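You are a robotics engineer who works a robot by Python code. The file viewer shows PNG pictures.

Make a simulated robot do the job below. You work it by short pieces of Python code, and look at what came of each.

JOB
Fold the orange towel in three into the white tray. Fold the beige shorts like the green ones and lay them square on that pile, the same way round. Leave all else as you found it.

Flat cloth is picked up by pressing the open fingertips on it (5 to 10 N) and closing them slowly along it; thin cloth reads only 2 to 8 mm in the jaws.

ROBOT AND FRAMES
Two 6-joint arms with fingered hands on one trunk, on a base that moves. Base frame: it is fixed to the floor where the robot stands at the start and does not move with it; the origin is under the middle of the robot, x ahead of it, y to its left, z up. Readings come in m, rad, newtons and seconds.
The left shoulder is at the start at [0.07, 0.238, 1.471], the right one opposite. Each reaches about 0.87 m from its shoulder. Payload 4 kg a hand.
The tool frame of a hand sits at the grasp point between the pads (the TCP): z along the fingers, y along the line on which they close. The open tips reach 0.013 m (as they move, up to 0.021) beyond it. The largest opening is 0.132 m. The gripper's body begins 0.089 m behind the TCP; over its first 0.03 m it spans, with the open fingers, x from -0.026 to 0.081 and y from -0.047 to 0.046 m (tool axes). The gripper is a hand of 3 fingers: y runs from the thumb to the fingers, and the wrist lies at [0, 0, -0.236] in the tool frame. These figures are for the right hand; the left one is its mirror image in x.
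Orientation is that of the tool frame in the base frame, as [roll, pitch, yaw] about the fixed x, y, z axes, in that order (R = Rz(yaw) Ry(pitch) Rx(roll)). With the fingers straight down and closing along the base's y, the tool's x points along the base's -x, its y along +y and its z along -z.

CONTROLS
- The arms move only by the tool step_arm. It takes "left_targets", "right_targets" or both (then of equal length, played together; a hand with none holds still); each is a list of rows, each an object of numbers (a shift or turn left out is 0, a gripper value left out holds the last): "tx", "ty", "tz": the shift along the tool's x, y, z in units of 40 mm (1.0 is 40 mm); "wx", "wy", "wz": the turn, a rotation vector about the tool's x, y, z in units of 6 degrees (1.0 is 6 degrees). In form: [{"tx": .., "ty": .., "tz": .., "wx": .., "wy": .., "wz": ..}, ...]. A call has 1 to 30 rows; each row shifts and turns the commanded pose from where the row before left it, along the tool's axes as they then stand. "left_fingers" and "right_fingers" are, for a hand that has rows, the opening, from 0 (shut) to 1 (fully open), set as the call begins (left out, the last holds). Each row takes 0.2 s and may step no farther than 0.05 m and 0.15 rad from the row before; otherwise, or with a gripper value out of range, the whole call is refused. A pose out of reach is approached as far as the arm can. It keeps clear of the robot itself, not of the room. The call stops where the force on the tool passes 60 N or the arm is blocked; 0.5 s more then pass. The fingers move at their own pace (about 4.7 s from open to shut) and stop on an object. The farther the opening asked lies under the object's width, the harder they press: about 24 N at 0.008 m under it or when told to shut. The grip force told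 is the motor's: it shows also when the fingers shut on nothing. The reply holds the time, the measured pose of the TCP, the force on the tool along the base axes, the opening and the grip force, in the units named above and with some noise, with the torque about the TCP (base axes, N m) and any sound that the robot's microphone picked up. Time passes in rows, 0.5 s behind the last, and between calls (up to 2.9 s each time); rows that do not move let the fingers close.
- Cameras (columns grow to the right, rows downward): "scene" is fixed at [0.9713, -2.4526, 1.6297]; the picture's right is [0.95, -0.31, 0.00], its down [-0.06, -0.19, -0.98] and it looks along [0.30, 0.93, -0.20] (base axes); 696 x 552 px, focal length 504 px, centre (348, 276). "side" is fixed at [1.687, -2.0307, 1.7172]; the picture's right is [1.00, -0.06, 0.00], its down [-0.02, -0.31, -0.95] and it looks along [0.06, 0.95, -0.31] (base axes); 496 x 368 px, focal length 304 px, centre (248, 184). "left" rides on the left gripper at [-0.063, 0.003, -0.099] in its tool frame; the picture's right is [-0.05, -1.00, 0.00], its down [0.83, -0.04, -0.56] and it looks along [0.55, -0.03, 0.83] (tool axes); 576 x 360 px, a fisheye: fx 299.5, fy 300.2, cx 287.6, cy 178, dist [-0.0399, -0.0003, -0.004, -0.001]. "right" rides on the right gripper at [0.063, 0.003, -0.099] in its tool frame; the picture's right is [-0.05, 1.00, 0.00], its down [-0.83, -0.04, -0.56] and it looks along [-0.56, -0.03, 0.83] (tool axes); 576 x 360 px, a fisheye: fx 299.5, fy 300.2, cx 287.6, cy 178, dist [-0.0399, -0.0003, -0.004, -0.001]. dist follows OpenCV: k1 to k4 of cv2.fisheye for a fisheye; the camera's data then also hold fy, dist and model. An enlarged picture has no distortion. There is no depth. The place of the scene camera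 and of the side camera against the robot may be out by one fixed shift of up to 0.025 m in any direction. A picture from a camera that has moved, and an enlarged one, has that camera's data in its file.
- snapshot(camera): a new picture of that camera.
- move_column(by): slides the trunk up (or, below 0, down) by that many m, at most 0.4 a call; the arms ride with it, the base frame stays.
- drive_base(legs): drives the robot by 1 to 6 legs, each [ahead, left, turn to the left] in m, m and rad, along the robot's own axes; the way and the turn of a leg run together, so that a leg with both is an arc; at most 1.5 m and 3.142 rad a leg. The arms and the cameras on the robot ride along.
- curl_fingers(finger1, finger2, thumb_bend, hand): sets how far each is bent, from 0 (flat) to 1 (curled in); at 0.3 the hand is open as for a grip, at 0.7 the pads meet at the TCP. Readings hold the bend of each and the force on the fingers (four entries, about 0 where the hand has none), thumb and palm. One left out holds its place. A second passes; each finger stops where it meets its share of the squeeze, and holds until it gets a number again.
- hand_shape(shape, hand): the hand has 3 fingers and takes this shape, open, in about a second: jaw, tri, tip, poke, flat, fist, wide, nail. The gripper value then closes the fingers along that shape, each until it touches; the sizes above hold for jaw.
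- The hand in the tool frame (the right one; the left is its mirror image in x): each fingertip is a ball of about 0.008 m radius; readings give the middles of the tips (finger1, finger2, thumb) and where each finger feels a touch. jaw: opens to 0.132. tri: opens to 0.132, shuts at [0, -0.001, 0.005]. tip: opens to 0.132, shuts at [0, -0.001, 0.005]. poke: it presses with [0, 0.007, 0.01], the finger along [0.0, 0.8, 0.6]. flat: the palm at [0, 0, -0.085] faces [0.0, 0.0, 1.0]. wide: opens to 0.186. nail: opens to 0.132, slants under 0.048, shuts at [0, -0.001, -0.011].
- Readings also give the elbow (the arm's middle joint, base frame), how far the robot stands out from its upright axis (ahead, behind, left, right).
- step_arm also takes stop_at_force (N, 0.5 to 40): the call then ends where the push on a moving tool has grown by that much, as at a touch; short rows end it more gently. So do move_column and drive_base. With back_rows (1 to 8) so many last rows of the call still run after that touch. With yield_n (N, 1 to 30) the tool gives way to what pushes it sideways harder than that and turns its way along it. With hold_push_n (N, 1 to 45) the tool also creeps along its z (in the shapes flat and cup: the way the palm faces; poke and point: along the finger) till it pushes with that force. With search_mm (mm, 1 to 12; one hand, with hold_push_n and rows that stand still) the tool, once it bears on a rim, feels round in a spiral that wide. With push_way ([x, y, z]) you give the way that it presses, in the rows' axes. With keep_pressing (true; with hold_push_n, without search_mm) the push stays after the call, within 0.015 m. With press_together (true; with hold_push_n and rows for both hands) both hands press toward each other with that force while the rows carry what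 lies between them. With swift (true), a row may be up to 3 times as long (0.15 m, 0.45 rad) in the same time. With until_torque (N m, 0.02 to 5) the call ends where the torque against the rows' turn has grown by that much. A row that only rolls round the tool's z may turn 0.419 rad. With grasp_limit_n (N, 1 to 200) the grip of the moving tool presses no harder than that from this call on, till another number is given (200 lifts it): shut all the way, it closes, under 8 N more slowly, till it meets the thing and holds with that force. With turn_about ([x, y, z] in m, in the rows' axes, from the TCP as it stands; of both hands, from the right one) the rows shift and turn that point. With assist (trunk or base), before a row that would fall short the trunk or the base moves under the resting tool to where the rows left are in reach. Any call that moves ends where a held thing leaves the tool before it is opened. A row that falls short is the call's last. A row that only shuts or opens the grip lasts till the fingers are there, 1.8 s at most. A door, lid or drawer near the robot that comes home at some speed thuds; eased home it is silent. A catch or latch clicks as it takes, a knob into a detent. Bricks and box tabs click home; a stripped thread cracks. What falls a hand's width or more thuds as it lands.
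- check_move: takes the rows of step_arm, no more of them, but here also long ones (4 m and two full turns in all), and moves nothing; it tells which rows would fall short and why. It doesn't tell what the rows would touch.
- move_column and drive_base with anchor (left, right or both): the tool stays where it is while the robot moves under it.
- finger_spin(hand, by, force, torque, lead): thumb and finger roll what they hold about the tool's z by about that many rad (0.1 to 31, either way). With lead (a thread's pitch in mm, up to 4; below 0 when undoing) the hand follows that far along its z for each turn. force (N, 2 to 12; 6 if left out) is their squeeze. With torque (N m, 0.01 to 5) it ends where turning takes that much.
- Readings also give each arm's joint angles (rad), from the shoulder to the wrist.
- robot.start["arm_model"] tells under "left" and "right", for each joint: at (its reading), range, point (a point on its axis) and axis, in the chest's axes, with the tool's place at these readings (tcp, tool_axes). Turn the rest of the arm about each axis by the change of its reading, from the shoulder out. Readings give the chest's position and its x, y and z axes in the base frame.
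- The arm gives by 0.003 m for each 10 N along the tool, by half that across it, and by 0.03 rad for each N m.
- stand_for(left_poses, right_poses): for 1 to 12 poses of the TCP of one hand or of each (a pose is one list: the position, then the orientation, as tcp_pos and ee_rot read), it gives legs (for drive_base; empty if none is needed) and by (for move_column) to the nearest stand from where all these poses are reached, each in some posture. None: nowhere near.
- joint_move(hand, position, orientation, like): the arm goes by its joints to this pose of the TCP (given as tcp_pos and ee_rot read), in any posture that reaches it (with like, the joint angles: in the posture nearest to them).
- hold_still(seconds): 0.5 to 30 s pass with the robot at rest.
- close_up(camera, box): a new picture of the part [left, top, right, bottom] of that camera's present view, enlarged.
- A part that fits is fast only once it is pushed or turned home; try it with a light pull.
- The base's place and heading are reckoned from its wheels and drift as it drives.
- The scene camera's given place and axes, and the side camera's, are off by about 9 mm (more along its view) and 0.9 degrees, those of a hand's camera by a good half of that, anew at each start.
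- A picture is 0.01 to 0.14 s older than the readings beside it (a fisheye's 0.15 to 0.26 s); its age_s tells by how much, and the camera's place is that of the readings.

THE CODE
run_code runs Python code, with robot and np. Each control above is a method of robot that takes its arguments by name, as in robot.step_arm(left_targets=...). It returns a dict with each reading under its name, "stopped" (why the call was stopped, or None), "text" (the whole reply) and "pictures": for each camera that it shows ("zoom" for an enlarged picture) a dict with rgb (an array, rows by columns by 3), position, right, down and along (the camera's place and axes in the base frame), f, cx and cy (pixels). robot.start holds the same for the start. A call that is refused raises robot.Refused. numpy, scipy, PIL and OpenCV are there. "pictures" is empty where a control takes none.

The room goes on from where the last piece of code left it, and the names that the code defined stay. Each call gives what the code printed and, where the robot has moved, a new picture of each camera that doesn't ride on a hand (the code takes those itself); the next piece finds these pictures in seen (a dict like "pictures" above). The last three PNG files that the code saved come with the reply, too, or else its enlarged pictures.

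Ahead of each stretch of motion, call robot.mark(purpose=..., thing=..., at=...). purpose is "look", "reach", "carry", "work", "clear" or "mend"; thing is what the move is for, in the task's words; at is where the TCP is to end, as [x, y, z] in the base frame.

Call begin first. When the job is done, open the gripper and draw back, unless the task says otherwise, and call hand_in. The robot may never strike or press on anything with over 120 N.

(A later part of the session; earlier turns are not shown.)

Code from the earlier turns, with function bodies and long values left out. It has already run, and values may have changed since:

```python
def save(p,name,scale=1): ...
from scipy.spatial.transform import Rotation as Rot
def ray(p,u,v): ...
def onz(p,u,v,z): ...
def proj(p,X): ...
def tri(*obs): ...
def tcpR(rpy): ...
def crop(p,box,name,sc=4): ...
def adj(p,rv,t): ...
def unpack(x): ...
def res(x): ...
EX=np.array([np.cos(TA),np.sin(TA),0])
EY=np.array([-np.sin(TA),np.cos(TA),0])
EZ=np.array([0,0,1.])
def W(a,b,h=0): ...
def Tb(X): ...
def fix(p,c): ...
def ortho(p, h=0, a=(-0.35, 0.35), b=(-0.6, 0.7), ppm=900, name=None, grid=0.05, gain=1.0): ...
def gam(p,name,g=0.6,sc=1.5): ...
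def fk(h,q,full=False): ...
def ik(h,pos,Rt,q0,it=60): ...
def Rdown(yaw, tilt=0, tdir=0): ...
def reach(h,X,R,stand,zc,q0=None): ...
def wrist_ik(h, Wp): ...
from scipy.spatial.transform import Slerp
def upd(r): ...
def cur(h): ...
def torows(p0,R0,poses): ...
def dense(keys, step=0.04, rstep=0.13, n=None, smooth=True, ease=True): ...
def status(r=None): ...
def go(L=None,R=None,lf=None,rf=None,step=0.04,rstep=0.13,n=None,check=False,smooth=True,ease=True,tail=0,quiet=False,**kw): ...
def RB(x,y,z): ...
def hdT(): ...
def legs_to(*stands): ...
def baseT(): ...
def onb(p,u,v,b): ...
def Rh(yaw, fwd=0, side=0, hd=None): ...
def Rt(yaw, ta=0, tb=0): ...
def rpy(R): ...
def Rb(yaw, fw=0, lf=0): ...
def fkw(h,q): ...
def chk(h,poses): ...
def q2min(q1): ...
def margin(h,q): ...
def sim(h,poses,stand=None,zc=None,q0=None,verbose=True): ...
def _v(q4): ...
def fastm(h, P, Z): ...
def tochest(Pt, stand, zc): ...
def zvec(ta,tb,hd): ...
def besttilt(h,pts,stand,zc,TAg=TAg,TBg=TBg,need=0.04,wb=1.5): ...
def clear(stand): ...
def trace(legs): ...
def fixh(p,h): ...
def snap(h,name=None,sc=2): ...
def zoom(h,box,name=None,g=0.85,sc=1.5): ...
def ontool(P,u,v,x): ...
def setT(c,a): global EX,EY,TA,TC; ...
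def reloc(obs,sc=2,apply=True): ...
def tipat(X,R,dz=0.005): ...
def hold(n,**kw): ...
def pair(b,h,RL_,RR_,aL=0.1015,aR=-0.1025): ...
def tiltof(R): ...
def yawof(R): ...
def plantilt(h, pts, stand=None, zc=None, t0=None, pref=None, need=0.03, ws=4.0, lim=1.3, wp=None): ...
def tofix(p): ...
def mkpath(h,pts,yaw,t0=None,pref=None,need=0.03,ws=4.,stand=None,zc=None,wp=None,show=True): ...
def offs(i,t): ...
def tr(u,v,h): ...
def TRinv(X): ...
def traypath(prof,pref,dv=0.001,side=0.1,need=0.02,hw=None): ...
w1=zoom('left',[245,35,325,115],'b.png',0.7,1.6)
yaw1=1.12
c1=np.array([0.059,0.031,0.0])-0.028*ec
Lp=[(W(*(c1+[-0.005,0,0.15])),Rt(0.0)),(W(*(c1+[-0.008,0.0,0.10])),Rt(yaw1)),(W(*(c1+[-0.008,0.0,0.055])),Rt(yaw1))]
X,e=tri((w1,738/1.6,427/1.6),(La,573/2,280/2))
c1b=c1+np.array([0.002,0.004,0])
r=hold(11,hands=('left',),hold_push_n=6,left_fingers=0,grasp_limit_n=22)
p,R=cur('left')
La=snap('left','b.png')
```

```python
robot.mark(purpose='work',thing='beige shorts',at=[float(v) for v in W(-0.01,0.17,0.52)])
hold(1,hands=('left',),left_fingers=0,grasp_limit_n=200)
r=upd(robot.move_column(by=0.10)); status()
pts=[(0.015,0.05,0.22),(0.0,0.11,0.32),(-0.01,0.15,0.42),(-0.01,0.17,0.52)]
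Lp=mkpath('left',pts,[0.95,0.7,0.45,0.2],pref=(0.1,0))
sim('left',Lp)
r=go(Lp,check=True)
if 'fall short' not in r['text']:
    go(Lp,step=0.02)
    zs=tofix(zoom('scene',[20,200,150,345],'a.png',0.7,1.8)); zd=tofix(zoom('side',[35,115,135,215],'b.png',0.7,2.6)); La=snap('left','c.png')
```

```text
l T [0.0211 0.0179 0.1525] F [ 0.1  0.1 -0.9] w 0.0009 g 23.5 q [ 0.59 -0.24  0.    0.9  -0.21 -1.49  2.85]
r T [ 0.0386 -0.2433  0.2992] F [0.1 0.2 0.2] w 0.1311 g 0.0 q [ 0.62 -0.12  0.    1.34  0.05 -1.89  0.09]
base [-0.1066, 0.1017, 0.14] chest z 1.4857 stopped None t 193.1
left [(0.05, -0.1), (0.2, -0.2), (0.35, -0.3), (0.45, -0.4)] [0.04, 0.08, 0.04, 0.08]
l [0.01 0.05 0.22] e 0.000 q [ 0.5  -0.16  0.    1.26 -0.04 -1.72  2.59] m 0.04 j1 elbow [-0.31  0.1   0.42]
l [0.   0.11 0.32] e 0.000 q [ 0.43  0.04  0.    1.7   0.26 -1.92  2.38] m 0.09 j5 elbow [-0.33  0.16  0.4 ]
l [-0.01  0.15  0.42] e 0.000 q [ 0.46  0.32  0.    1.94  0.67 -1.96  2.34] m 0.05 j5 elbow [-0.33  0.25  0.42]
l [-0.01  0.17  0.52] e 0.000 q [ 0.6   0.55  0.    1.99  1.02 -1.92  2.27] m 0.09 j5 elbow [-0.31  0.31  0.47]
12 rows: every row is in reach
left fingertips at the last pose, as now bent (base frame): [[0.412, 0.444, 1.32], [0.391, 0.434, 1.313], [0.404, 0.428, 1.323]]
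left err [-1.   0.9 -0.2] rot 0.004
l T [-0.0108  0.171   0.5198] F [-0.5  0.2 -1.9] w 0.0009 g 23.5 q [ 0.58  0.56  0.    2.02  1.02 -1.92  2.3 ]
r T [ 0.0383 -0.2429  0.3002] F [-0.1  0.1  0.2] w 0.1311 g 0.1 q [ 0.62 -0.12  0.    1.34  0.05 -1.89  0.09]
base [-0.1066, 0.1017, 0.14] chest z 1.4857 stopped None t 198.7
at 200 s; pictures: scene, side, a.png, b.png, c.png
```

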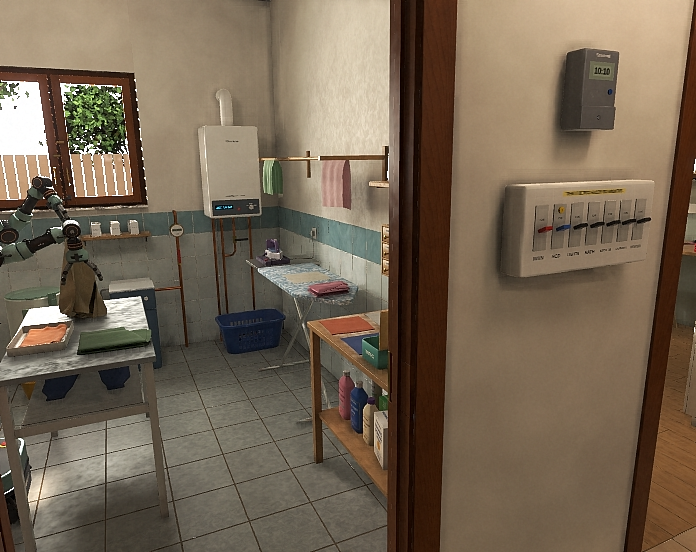

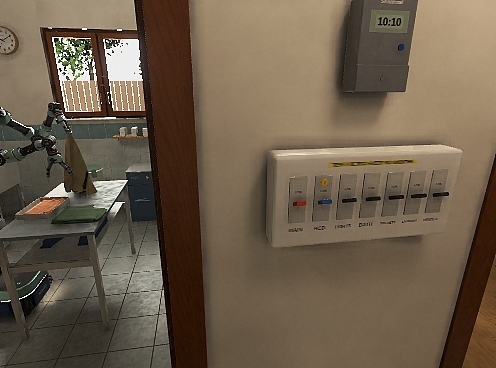

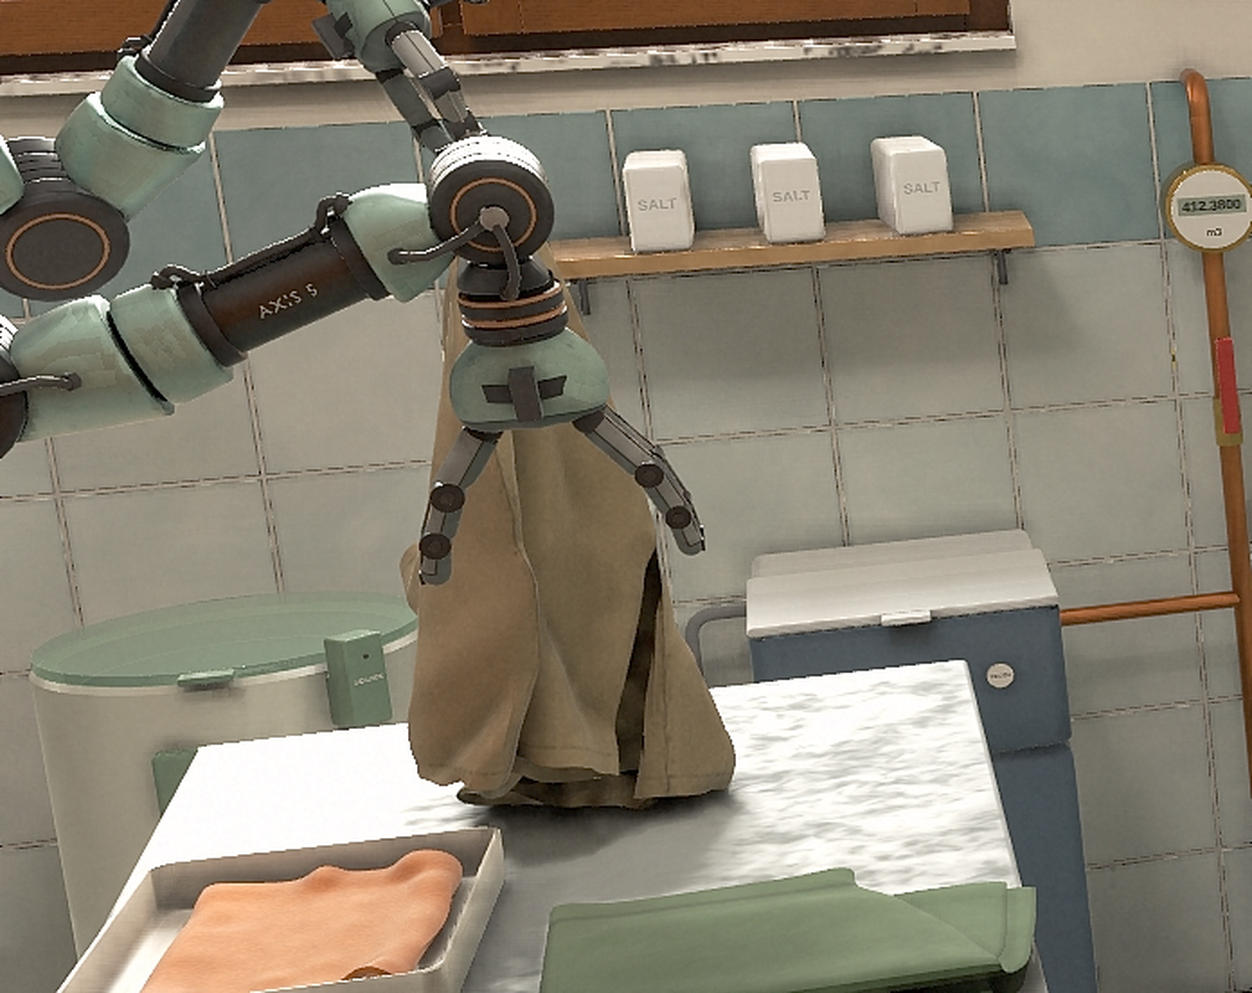

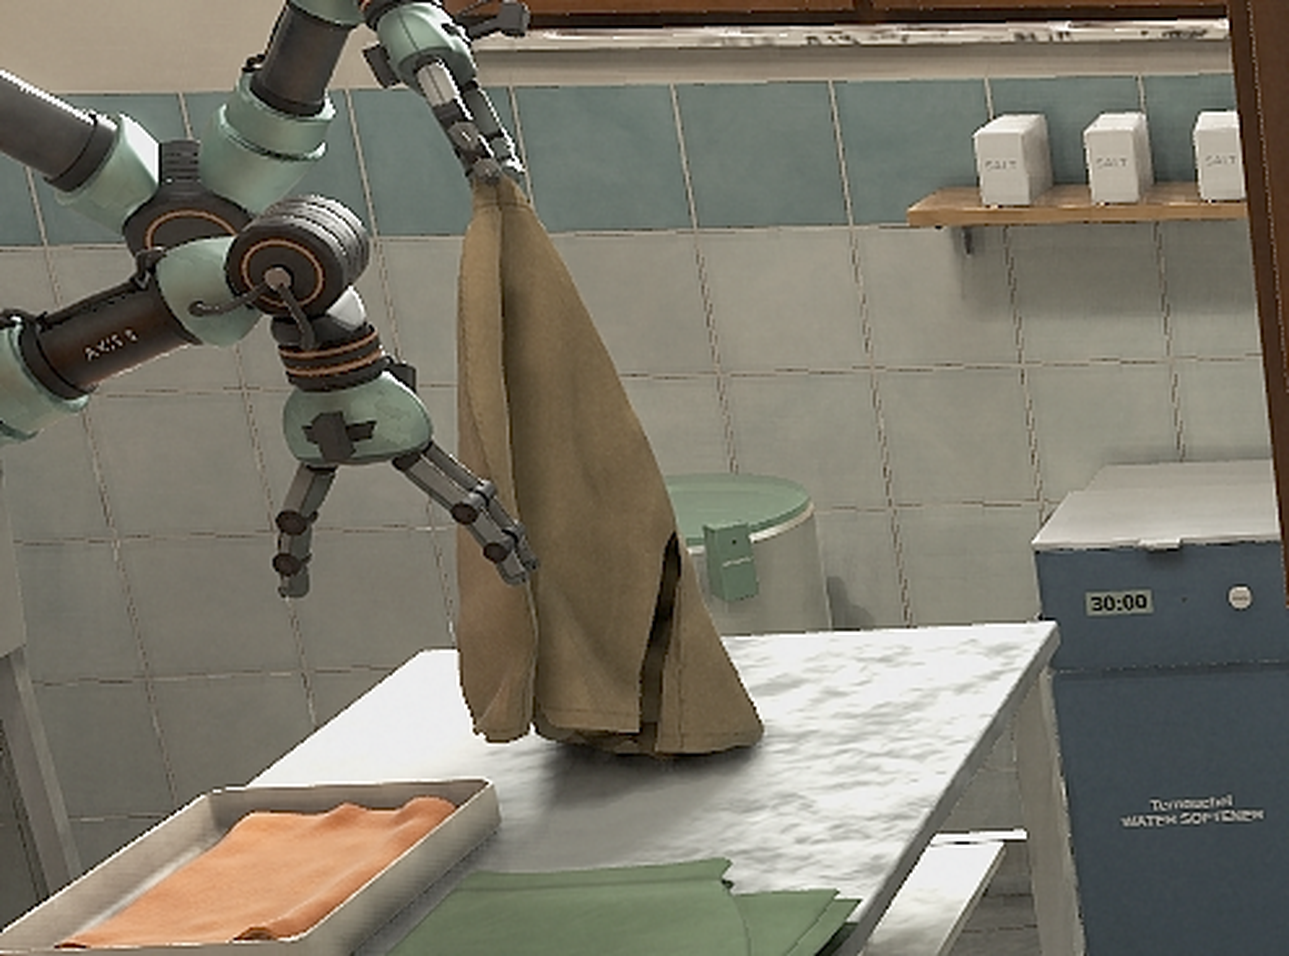

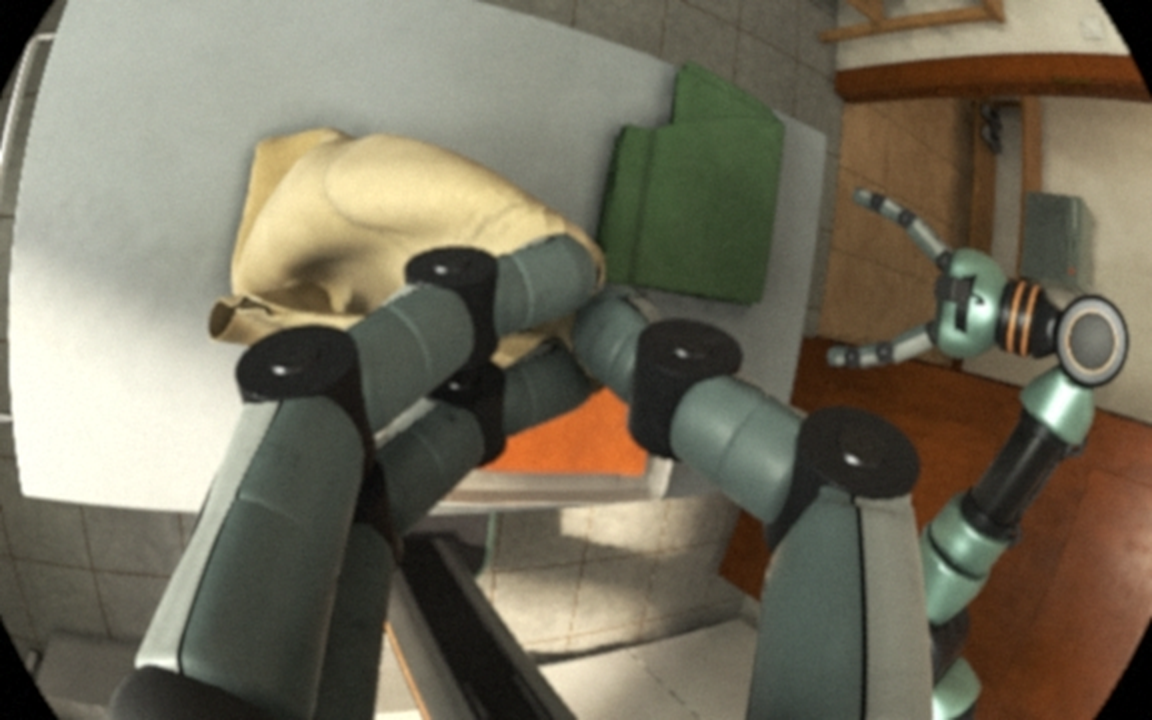

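```python
X,e=tri((La,215/2,325/2),(zs,403/1.8,565/1.8)); print('C2?',Tb(X).round(3),e)
def Rhor(az,pitch=0.0,roll=0.0,h='right'):
    # hand pointing along table azimuth az, tips down by pitch; camera on top
    z=np.cos(pitch)*(np.cos(az)*EX+np.sin(az)*EY)-np.sin(pitch)*EZ
    up=EZ-z*(EZ@z); up/=np.linalg.norm(up); x=up if h=='right' else -up
    return Rot.from_rotvec(z*roll).as_matrix()@np.stack([x,np.cross(z,x),z],1)
Lp=[(W(-0.015,0.19,0.59),Rt(-0.4,0.45,-0.65)),(W(-0.02,0.21,0.625),Rt(-1.0,0.42,-0.85)),(W(-0.02,0.22,0.635),Rt(-1.6,0.4,-0.95))]
RR=Rhor(1.05,0.15); p,R=cur('right'); sl=Slerp([0,1],Rot.from_matrix([R,RR]))
pr_=W(-0.15,-0.30,0.31)
Rp=[(p+(pr_-p)*u,sl(u).as_matrix()) for u in(1/3,2/3,1)]
o=sim('left',Lp); sim('left',Lp[-1:],stand=(-0.56,0.17,0),q0=o[-1][0]); sim('right',Rp)
r=go(Lp,Rp,check=True)
```

```text
C2? [-0.084  0.268  0.192] [0.0211, 0.0211]
l [-0.02  0.19  0.59] e 0.000 q [ 0.67  0.8   0.    1.87  1.47 -1.73  1.73] m 0.28 j5 elbow [-0.33  0.38  0.53]
l [-0.02  0.21  0.62] e 0.000 q [ 0.69  0.92  0.    1.73  1.75 -1.63  1.08] m 0.38 j5 elbow [-0.34  0.4   0.55]
l [-0.02  0.22  0.64] e 0.000 q [ 0.69  0.94  0.    1.65  1.86 -1.61  0.43] m 0.40 j5 elbow [-0.35  0.41  0.56]
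l [-0.02  0.22  0.64] e 0.000 q [ 0.77  0.    0.    1.98  1.01 -1.93  0.77] m 0.08 j5 elbow [-0.24  0.41  0.48]
r [-0.02 -0.26  0.3 ] e 0.000 q [ 0.32  0.17  0.    1.7   0.72 -1.75  0.34] m 0.26 j5 elbow [-0.37 -0.38  0.39]
r [-0.09 -0.28  0.31] e 0.000 q [-0.07  0.53  0.    1.85  1.4  -1.22  0.36] m 0.51 j3 elbow [-0.48 -0.49  0.4 ]
r [-0.15 -0.3   0.31] e 0.000 q [-0.41  0.67  0.    1.8   2.18 -0.9  -0.17] m 0.57 j3 elbow [-0.57 -0.53  0.44]
15 rows: every row is in reach
left fingertips at the last pose, as now bent (base frame): [[0.385, 0.476, 1.443], [0.385, 0.491, 1.424], [0.374, 0.481, 1.429]]
right fingertips at the last pose, as now bent (base frame): [[0.403, -0.069, 1.121], [0.403, -0.073, 1.097], [0.263, -0.017, 1.109]]
at 203 s; pictures: scene, side
```

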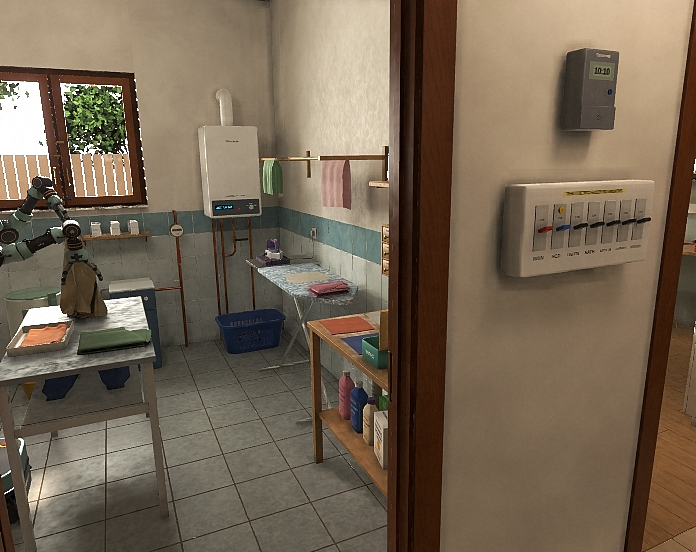

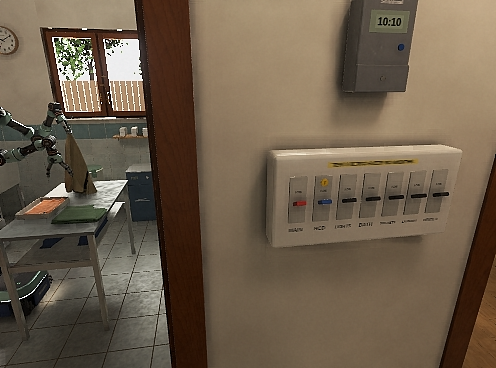

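```python
import inspect
status()
print(baseT())
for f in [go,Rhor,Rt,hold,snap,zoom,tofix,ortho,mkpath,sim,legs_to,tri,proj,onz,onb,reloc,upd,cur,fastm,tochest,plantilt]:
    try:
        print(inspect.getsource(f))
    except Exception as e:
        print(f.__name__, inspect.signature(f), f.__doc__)
```

```text
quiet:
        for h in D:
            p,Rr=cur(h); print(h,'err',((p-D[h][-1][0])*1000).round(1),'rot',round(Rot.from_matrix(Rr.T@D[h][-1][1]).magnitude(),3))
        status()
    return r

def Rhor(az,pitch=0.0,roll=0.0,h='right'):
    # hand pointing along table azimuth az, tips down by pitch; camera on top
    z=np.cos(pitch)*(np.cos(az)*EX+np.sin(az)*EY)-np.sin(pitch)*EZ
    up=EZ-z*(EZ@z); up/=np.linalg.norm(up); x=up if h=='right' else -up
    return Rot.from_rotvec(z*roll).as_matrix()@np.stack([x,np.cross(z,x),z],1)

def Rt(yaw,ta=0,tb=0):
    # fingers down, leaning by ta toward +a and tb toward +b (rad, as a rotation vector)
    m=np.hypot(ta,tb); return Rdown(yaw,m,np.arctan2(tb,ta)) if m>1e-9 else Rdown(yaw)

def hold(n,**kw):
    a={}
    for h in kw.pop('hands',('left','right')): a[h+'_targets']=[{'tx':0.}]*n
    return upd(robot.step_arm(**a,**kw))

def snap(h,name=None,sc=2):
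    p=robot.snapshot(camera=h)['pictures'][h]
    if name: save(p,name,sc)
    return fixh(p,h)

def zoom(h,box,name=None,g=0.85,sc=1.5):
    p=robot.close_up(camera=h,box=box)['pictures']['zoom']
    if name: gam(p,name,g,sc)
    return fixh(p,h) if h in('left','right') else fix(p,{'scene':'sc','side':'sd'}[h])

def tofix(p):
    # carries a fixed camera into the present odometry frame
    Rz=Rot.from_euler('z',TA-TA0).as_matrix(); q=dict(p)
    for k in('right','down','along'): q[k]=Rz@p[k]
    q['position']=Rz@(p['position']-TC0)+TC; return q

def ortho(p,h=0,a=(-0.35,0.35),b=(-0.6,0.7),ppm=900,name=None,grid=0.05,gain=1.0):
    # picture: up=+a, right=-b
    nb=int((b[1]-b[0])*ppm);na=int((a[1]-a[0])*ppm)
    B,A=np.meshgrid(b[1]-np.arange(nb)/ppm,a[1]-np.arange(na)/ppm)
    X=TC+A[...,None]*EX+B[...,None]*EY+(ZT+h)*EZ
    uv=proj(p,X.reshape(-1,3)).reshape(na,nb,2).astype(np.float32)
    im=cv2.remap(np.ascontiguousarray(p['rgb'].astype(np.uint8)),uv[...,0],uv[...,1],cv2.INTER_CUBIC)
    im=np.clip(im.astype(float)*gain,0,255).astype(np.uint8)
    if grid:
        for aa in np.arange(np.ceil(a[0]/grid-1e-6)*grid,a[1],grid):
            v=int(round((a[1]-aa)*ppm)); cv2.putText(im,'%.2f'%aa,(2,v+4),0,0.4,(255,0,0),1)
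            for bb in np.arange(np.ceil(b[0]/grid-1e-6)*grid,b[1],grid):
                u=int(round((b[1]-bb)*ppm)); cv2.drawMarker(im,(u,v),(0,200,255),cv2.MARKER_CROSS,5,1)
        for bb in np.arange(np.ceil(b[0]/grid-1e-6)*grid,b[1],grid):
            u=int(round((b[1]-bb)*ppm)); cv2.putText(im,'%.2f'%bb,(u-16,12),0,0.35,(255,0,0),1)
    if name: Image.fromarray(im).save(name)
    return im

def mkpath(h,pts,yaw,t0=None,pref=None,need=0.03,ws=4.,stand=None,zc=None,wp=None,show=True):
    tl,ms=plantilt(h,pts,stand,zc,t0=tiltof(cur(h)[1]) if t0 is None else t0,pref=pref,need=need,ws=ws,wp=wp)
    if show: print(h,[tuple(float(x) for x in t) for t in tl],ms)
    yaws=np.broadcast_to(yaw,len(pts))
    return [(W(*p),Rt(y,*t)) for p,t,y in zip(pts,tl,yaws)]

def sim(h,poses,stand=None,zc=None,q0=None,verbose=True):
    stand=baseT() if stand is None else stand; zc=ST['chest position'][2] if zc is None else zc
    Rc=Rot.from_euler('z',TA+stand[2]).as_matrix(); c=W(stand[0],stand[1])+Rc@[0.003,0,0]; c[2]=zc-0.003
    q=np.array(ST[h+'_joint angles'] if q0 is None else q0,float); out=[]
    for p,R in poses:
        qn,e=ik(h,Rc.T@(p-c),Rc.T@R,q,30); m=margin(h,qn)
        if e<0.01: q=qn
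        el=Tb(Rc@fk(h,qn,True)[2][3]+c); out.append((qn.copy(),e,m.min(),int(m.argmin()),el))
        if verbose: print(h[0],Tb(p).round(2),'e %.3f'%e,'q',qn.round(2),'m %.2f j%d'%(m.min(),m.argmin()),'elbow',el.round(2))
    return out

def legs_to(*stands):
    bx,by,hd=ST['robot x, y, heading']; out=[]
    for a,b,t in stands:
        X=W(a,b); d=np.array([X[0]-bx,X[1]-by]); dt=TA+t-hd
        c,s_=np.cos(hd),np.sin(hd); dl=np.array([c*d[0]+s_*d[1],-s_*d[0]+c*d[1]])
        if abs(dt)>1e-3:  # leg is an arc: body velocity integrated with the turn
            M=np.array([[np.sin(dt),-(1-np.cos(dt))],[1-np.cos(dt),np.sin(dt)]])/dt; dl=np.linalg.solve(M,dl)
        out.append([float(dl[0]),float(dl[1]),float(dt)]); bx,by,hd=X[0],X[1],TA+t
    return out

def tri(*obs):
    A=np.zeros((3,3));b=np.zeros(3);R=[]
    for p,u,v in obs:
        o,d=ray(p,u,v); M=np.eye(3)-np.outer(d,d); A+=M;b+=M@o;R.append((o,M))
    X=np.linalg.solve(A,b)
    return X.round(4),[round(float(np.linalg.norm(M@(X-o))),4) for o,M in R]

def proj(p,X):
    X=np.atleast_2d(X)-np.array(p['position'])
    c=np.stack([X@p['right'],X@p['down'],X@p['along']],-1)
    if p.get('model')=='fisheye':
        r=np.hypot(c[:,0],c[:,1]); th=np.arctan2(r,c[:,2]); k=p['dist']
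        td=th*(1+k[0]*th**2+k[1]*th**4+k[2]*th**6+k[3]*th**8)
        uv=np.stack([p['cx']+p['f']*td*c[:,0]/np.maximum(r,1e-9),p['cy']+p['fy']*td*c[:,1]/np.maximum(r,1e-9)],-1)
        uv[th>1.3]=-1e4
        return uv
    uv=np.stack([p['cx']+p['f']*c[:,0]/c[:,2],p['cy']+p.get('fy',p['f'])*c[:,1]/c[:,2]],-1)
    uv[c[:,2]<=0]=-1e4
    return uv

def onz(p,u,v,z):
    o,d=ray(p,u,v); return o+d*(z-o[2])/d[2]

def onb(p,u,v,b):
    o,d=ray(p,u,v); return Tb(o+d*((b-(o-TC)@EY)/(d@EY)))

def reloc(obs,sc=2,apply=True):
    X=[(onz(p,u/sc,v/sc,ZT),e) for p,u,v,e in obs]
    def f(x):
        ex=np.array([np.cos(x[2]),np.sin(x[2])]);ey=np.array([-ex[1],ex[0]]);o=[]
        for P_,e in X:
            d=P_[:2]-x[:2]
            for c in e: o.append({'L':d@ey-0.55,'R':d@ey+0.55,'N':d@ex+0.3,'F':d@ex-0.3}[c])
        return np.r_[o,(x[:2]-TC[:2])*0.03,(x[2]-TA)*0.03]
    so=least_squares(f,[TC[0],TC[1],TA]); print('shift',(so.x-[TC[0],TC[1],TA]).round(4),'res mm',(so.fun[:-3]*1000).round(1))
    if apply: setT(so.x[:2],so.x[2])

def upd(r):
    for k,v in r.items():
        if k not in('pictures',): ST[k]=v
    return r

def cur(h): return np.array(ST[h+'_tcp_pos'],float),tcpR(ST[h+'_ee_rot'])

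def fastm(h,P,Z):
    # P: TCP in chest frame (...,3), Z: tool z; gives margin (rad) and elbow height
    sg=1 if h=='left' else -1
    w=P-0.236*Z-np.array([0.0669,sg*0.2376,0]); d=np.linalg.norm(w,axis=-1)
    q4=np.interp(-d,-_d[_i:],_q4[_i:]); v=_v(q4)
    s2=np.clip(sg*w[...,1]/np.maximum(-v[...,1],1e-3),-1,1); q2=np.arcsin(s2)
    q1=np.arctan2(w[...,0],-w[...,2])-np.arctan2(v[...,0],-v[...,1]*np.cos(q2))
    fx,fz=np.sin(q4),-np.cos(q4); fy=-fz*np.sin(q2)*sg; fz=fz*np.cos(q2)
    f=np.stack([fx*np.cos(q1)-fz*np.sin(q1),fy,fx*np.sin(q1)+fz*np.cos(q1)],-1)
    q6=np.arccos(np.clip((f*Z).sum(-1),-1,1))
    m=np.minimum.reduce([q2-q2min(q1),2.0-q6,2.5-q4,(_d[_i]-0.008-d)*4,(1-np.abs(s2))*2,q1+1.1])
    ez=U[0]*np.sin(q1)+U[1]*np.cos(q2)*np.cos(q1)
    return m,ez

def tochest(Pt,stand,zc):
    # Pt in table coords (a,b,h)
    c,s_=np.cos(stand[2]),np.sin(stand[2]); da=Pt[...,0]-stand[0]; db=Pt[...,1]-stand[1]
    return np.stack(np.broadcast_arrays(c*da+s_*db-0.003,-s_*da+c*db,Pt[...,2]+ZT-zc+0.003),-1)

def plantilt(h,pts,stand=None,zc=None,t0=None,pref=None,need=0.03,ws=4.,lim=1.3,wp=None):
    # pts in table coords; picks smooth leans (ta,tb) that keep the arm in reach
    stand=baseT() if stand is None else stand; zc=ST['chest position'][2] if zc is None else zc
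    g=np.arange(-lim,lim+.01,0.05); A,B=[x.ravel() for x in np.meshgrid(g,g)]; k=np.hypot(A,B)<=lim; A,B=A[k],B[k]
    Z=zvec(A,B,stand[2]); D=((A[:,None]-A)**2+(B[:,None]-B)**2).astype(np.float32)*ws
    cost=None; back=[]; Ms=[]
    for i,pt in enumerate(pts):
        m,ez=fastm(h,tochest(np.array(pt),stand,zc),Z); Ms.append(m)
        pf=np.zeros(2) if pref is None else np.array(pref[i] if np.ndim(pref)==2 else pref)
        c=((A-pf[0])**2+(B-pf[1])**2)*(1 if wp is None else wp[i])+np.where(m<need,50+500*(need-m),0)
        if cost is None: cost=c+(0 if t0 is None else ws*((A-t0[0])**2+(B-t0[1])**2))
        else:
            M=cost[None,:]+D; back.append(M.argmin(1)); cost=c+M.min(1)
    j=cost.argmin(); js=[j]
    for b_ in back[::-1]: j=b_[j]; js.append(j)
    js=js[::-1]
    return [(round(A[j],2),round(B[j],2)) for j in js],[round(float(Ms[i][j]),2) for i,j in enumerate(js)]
at 203 s; pictures: none, as the robot has not moved
```

```python
status(); print(baseT())
for P_ in (Lp,Rp):
    for p,R in P_: print(Tb(p).round(3), np.round(tiltof(R),2), round(yawof(R),2))
    print()
zs=zoom('scene',[20,200,150,345],'/tmp/a.png'); zd=zoom('side',[35,115,135,215],'/tmp/b.png')
pr=snap('right','/tmp/c.png')
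```

```text
l T [-0.0108  0.171   0.5198] F [-0.5  0.2 -1.9] w 0.0009 g 23.5 q [ 0.58  0.56  0.    2.02  1.02 -1.92  2.3 ]
r T [ 0.0383 -0.2429  0.3002] F [-0.1  0.1  0.2] w 0.1311 g 0.1 q [ 0.62 -0.12  0.    1.34  0.05 -1.89  0.09]
base [-0.1066, 0.1017, 0.14] chest z 1.4857 stopped None t 198.7
[-0.5617 -0.0884 -0.0079]
[-0.015  0.19   0.59 ] [ 0.45 -0.65] -0.4
[-0.02   0.21   0.625] [ 0.42 -0.85] -1.0
[-0.02   0.22   0.635] [ 0.4  -0.95] -1.6

[-0.024 -0.262  0.303] [0.2  0.55] -1.73
[-0.087 -0.281  0.307] [0.41 0.92] -1.89
[-0.15 -0.3   0.31] [0.71 1.23] -2.09
at 205 s; pictures: a.png, b.png, c.png
```

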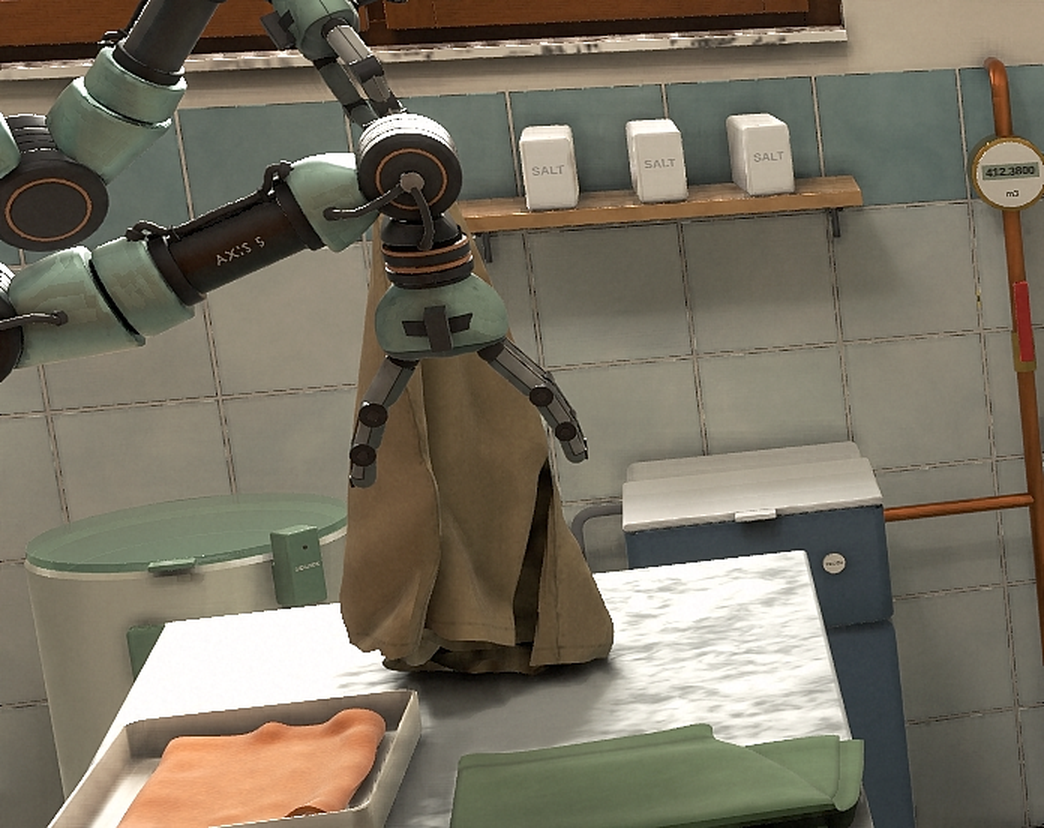

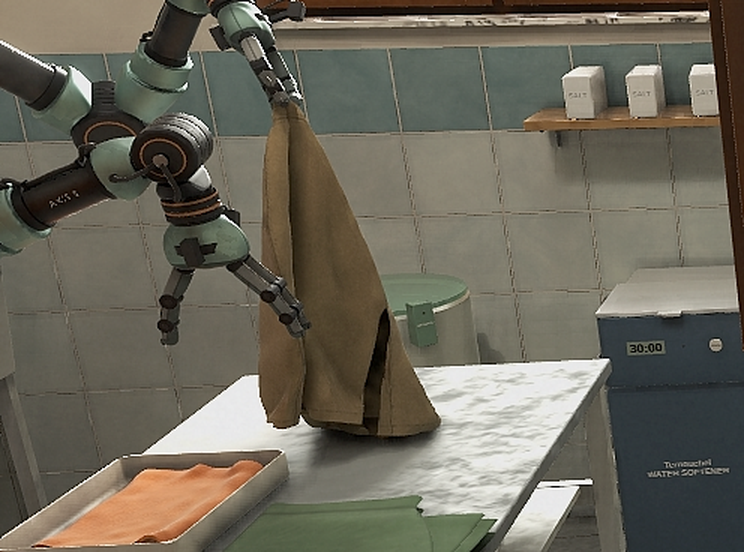

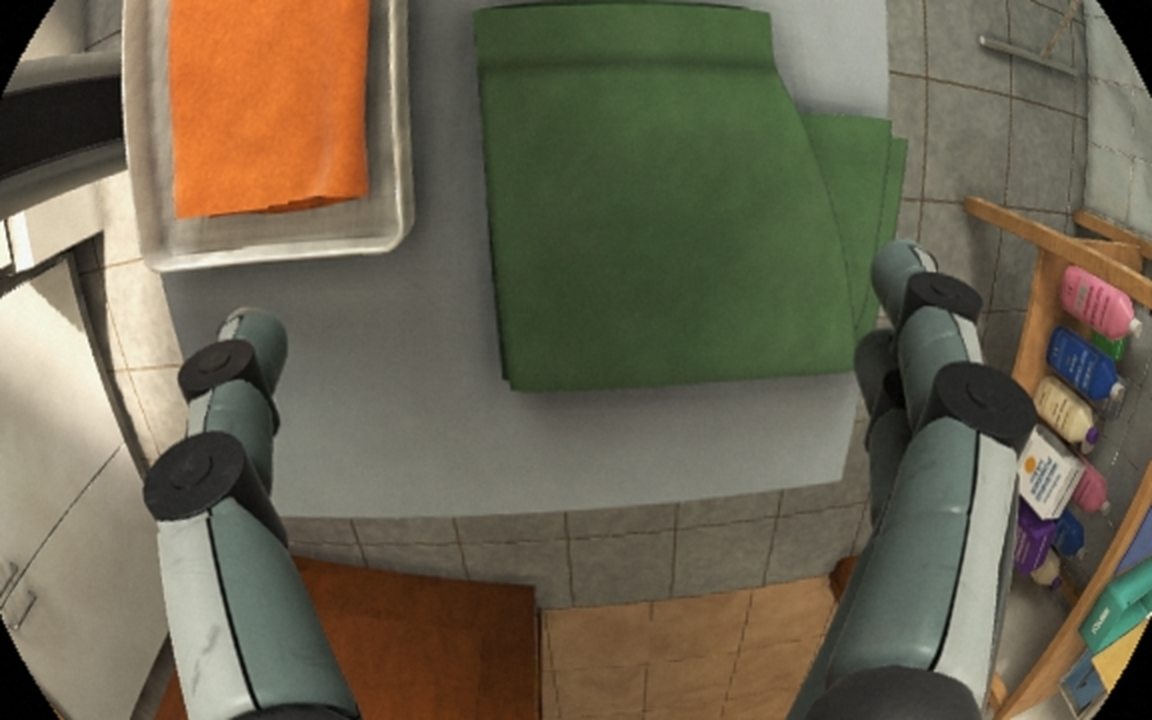

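```python
robot.mark(purpose='reach',thing='beige shorts',at=[float(x) for x in Rp[-1][0]])
r=go(Lp,Rp,step=0.02,rstep=0.08)
zs=zoom('scene',[10,190,150,345],'/tmp/a.png'); zd=zoom('side',[30,105,135,215],'/tmp/b.png')
pr=snap('right','/tmp/c.png')
```

```text
left err [-0.1 -0.8 -0.2] rot 0.003
right err [-0.1 -0.3  0.2] rot 0.003
l T [-0.0202  0.2192  0.6348] F [-0.3  0.3 -1.9] w 0.0006 g 23.4 q [ 0.67  0.95  0.    1.68  1.87 -1.59  0.44]
r T [-0.1502 -0.3003  0.3102] F [-0.1  0.5  0.5] w 0.1311 g 0.0 q [-0.43  0.69  0.    1.79  2.22 -0.89 -0.2 ]
base [-0.1066, 0.1017, 0.14] chest z 1.4857 stopped None t 210.3
at 211 s; pictures: scene, side, a.png, b.png, c.png
```

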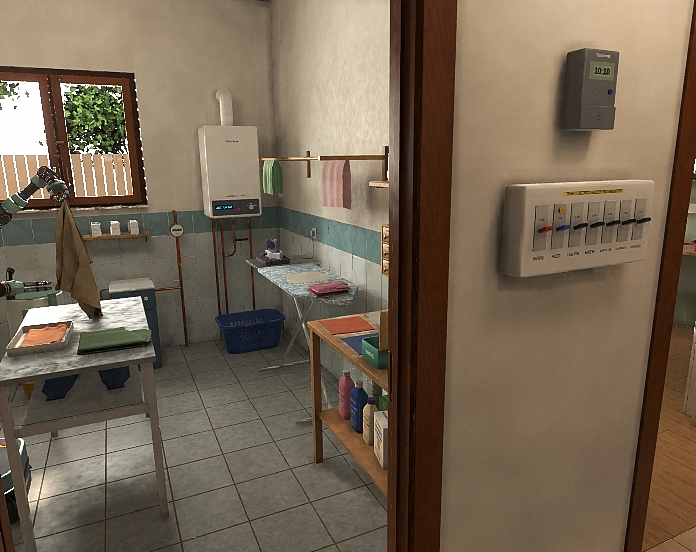

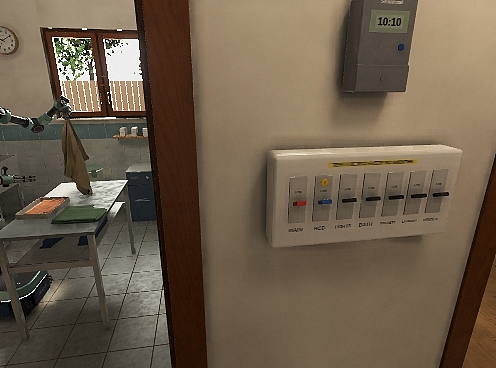

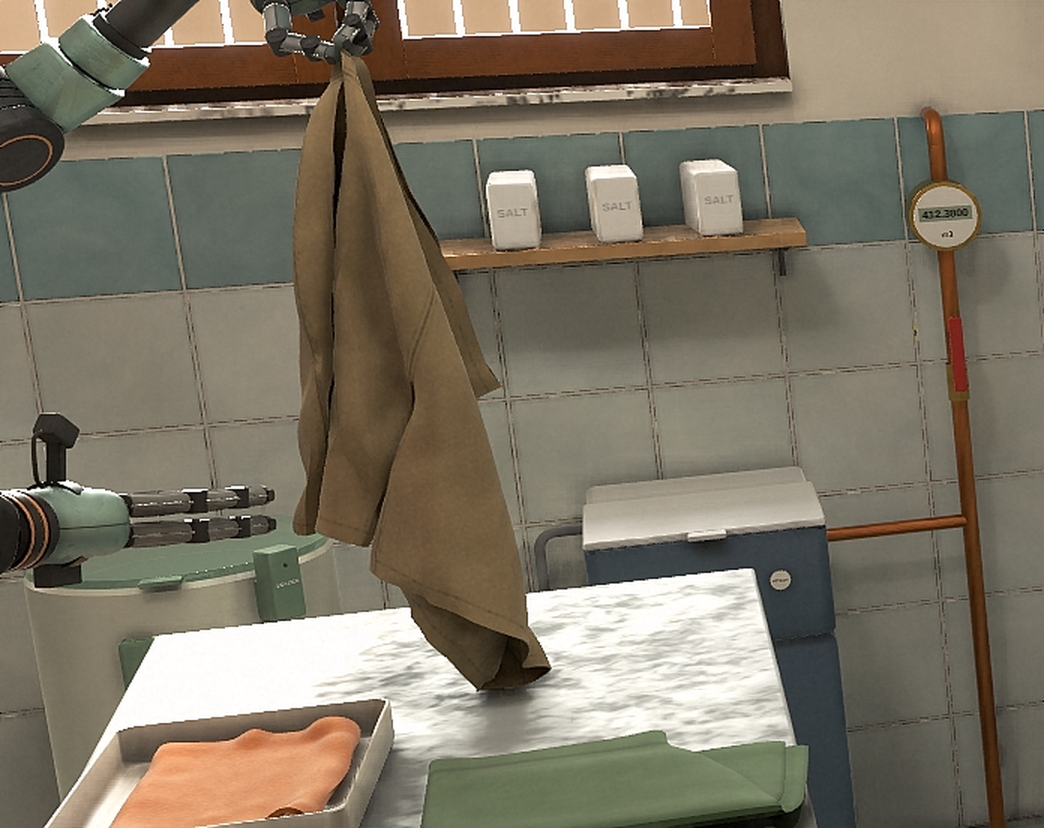

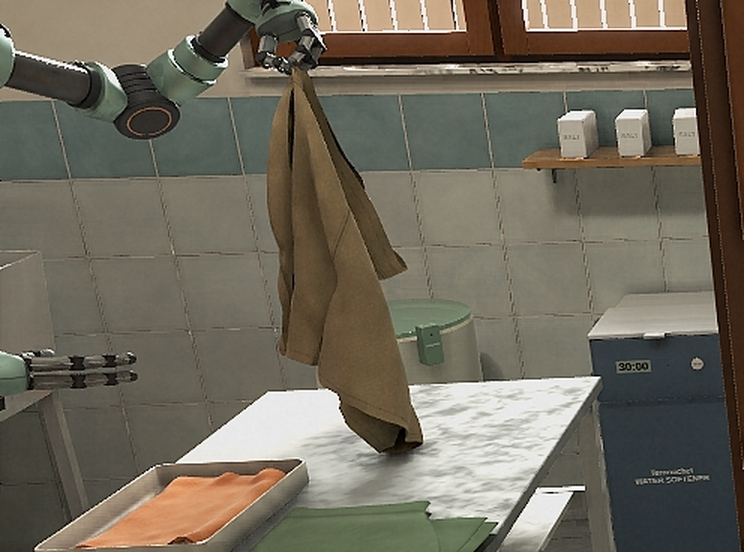

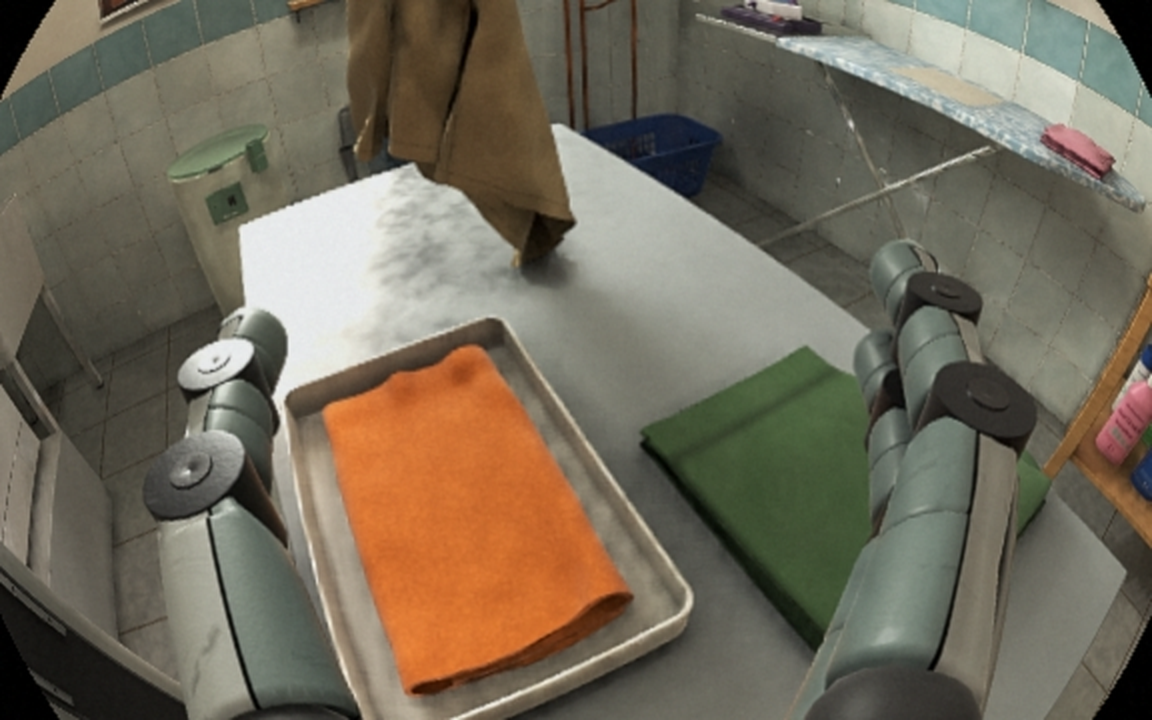

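```python
a_,b_=tofix(zs),tofix(zd)
for nm,u1,u2 in [('C2',(498,386),(406,268)),('grip',(345,55),(297,68)),('lowtip',(550,668),(423,443)),('hem l',(298,533),(281,352)),('crotch',(412,385),(332,268))]:
    X,res=tri((a_,u1[0]/1.5,u1[1]/1.5),(b_,u2[0]/1.5,u2[1]/1.5)); print(nm,Tb(X).round(3),res)
pl=snap('left','/tmp/c.png')
```

```text
C2 [0.069 0.277 0.288] [0.0005, 0.0005]
grip [-0.024  0.223  0.628] [0.0007, 0.0007]
lowtip [0.09  0.158 0.016] [0.001, 0.001]
hem l [-0.116  0.197  0.173] [0.0001, 0.0001]
crotch [0.001 0.154 0.318] [0.0019, 0.0019]
at 214 s; pictures: c.png
```

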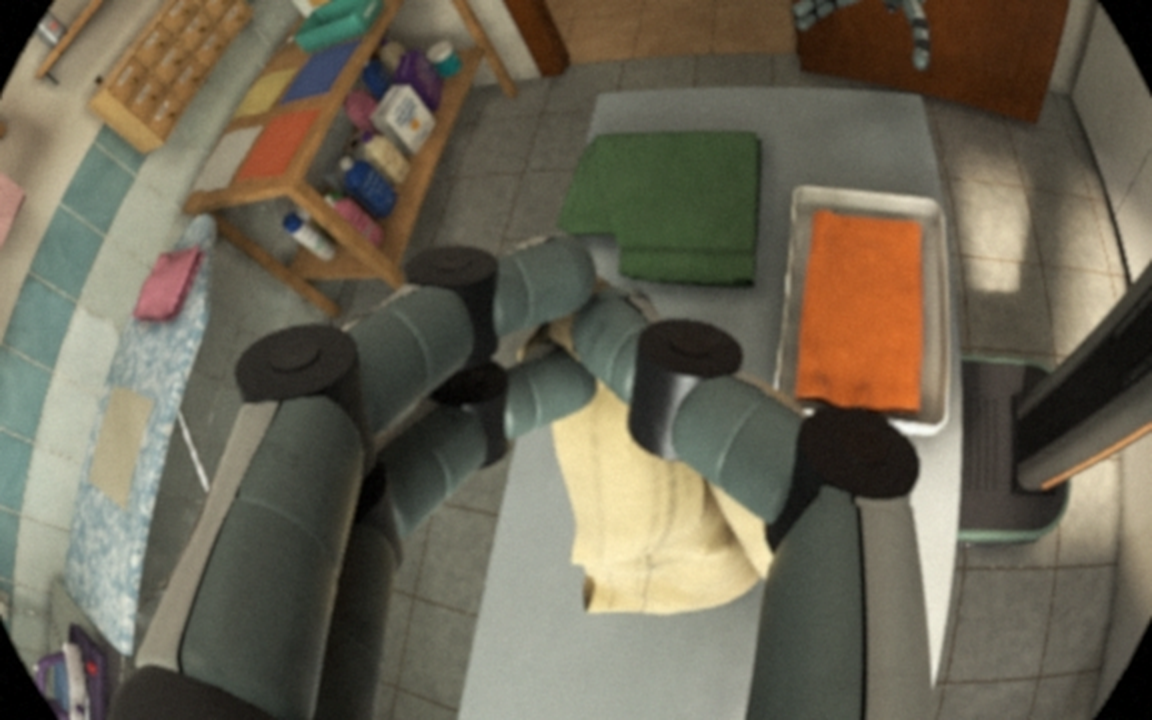

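```python
z1=zoom('scene',[45,180,90,235],'/tmp/a.png',0.8,2.0); z2=zoom('scene',[45,225,105,285],'/tmp/b.png',0.8,1.6)
z3=zoom('left',[200,100,400,320],'/tmp/c.png',1.2,1.2)
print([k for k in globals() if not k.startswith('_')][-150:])
```

```text
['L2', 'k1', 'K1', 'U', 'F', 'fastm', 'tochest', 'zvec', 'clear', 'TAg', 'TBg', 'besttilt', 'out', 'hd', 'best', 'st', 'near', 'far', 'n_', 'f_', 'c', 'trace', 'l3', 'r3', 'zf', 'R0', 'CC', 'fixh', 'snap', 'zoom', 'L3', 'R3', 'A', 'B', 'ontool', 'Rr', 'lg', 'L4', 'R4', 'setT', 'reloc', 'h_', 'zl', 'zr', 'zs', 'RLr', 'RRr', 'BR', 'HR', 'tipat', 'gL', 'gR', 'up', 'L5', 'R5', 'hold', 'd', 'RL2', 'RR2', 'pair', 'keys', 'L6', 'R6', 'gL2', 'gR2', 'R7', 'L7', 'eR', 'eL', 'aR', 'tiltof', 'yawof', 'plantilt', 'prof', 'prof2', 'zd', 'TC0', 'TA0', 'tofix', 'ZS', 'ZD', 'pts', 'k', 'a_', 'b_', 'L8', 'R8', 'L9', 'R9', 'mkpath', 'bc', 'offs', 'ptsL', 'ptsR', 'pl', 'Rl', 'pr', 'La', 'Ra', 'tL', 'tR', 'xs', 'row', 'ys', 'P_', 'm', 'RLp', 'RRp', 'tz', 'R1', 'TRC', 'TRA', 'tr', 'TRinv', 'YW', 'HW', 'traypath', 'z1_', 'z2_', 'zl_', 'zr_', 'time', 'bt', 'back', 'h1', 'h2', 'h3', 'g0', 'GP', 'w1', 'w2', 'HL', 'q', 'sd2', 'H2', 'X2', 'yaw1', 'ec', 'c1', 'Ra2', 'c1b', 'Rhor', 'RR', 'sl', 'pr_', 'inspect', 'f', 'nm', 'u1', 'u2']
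at 215 s; pictures: a.png, b.png, c.png
```

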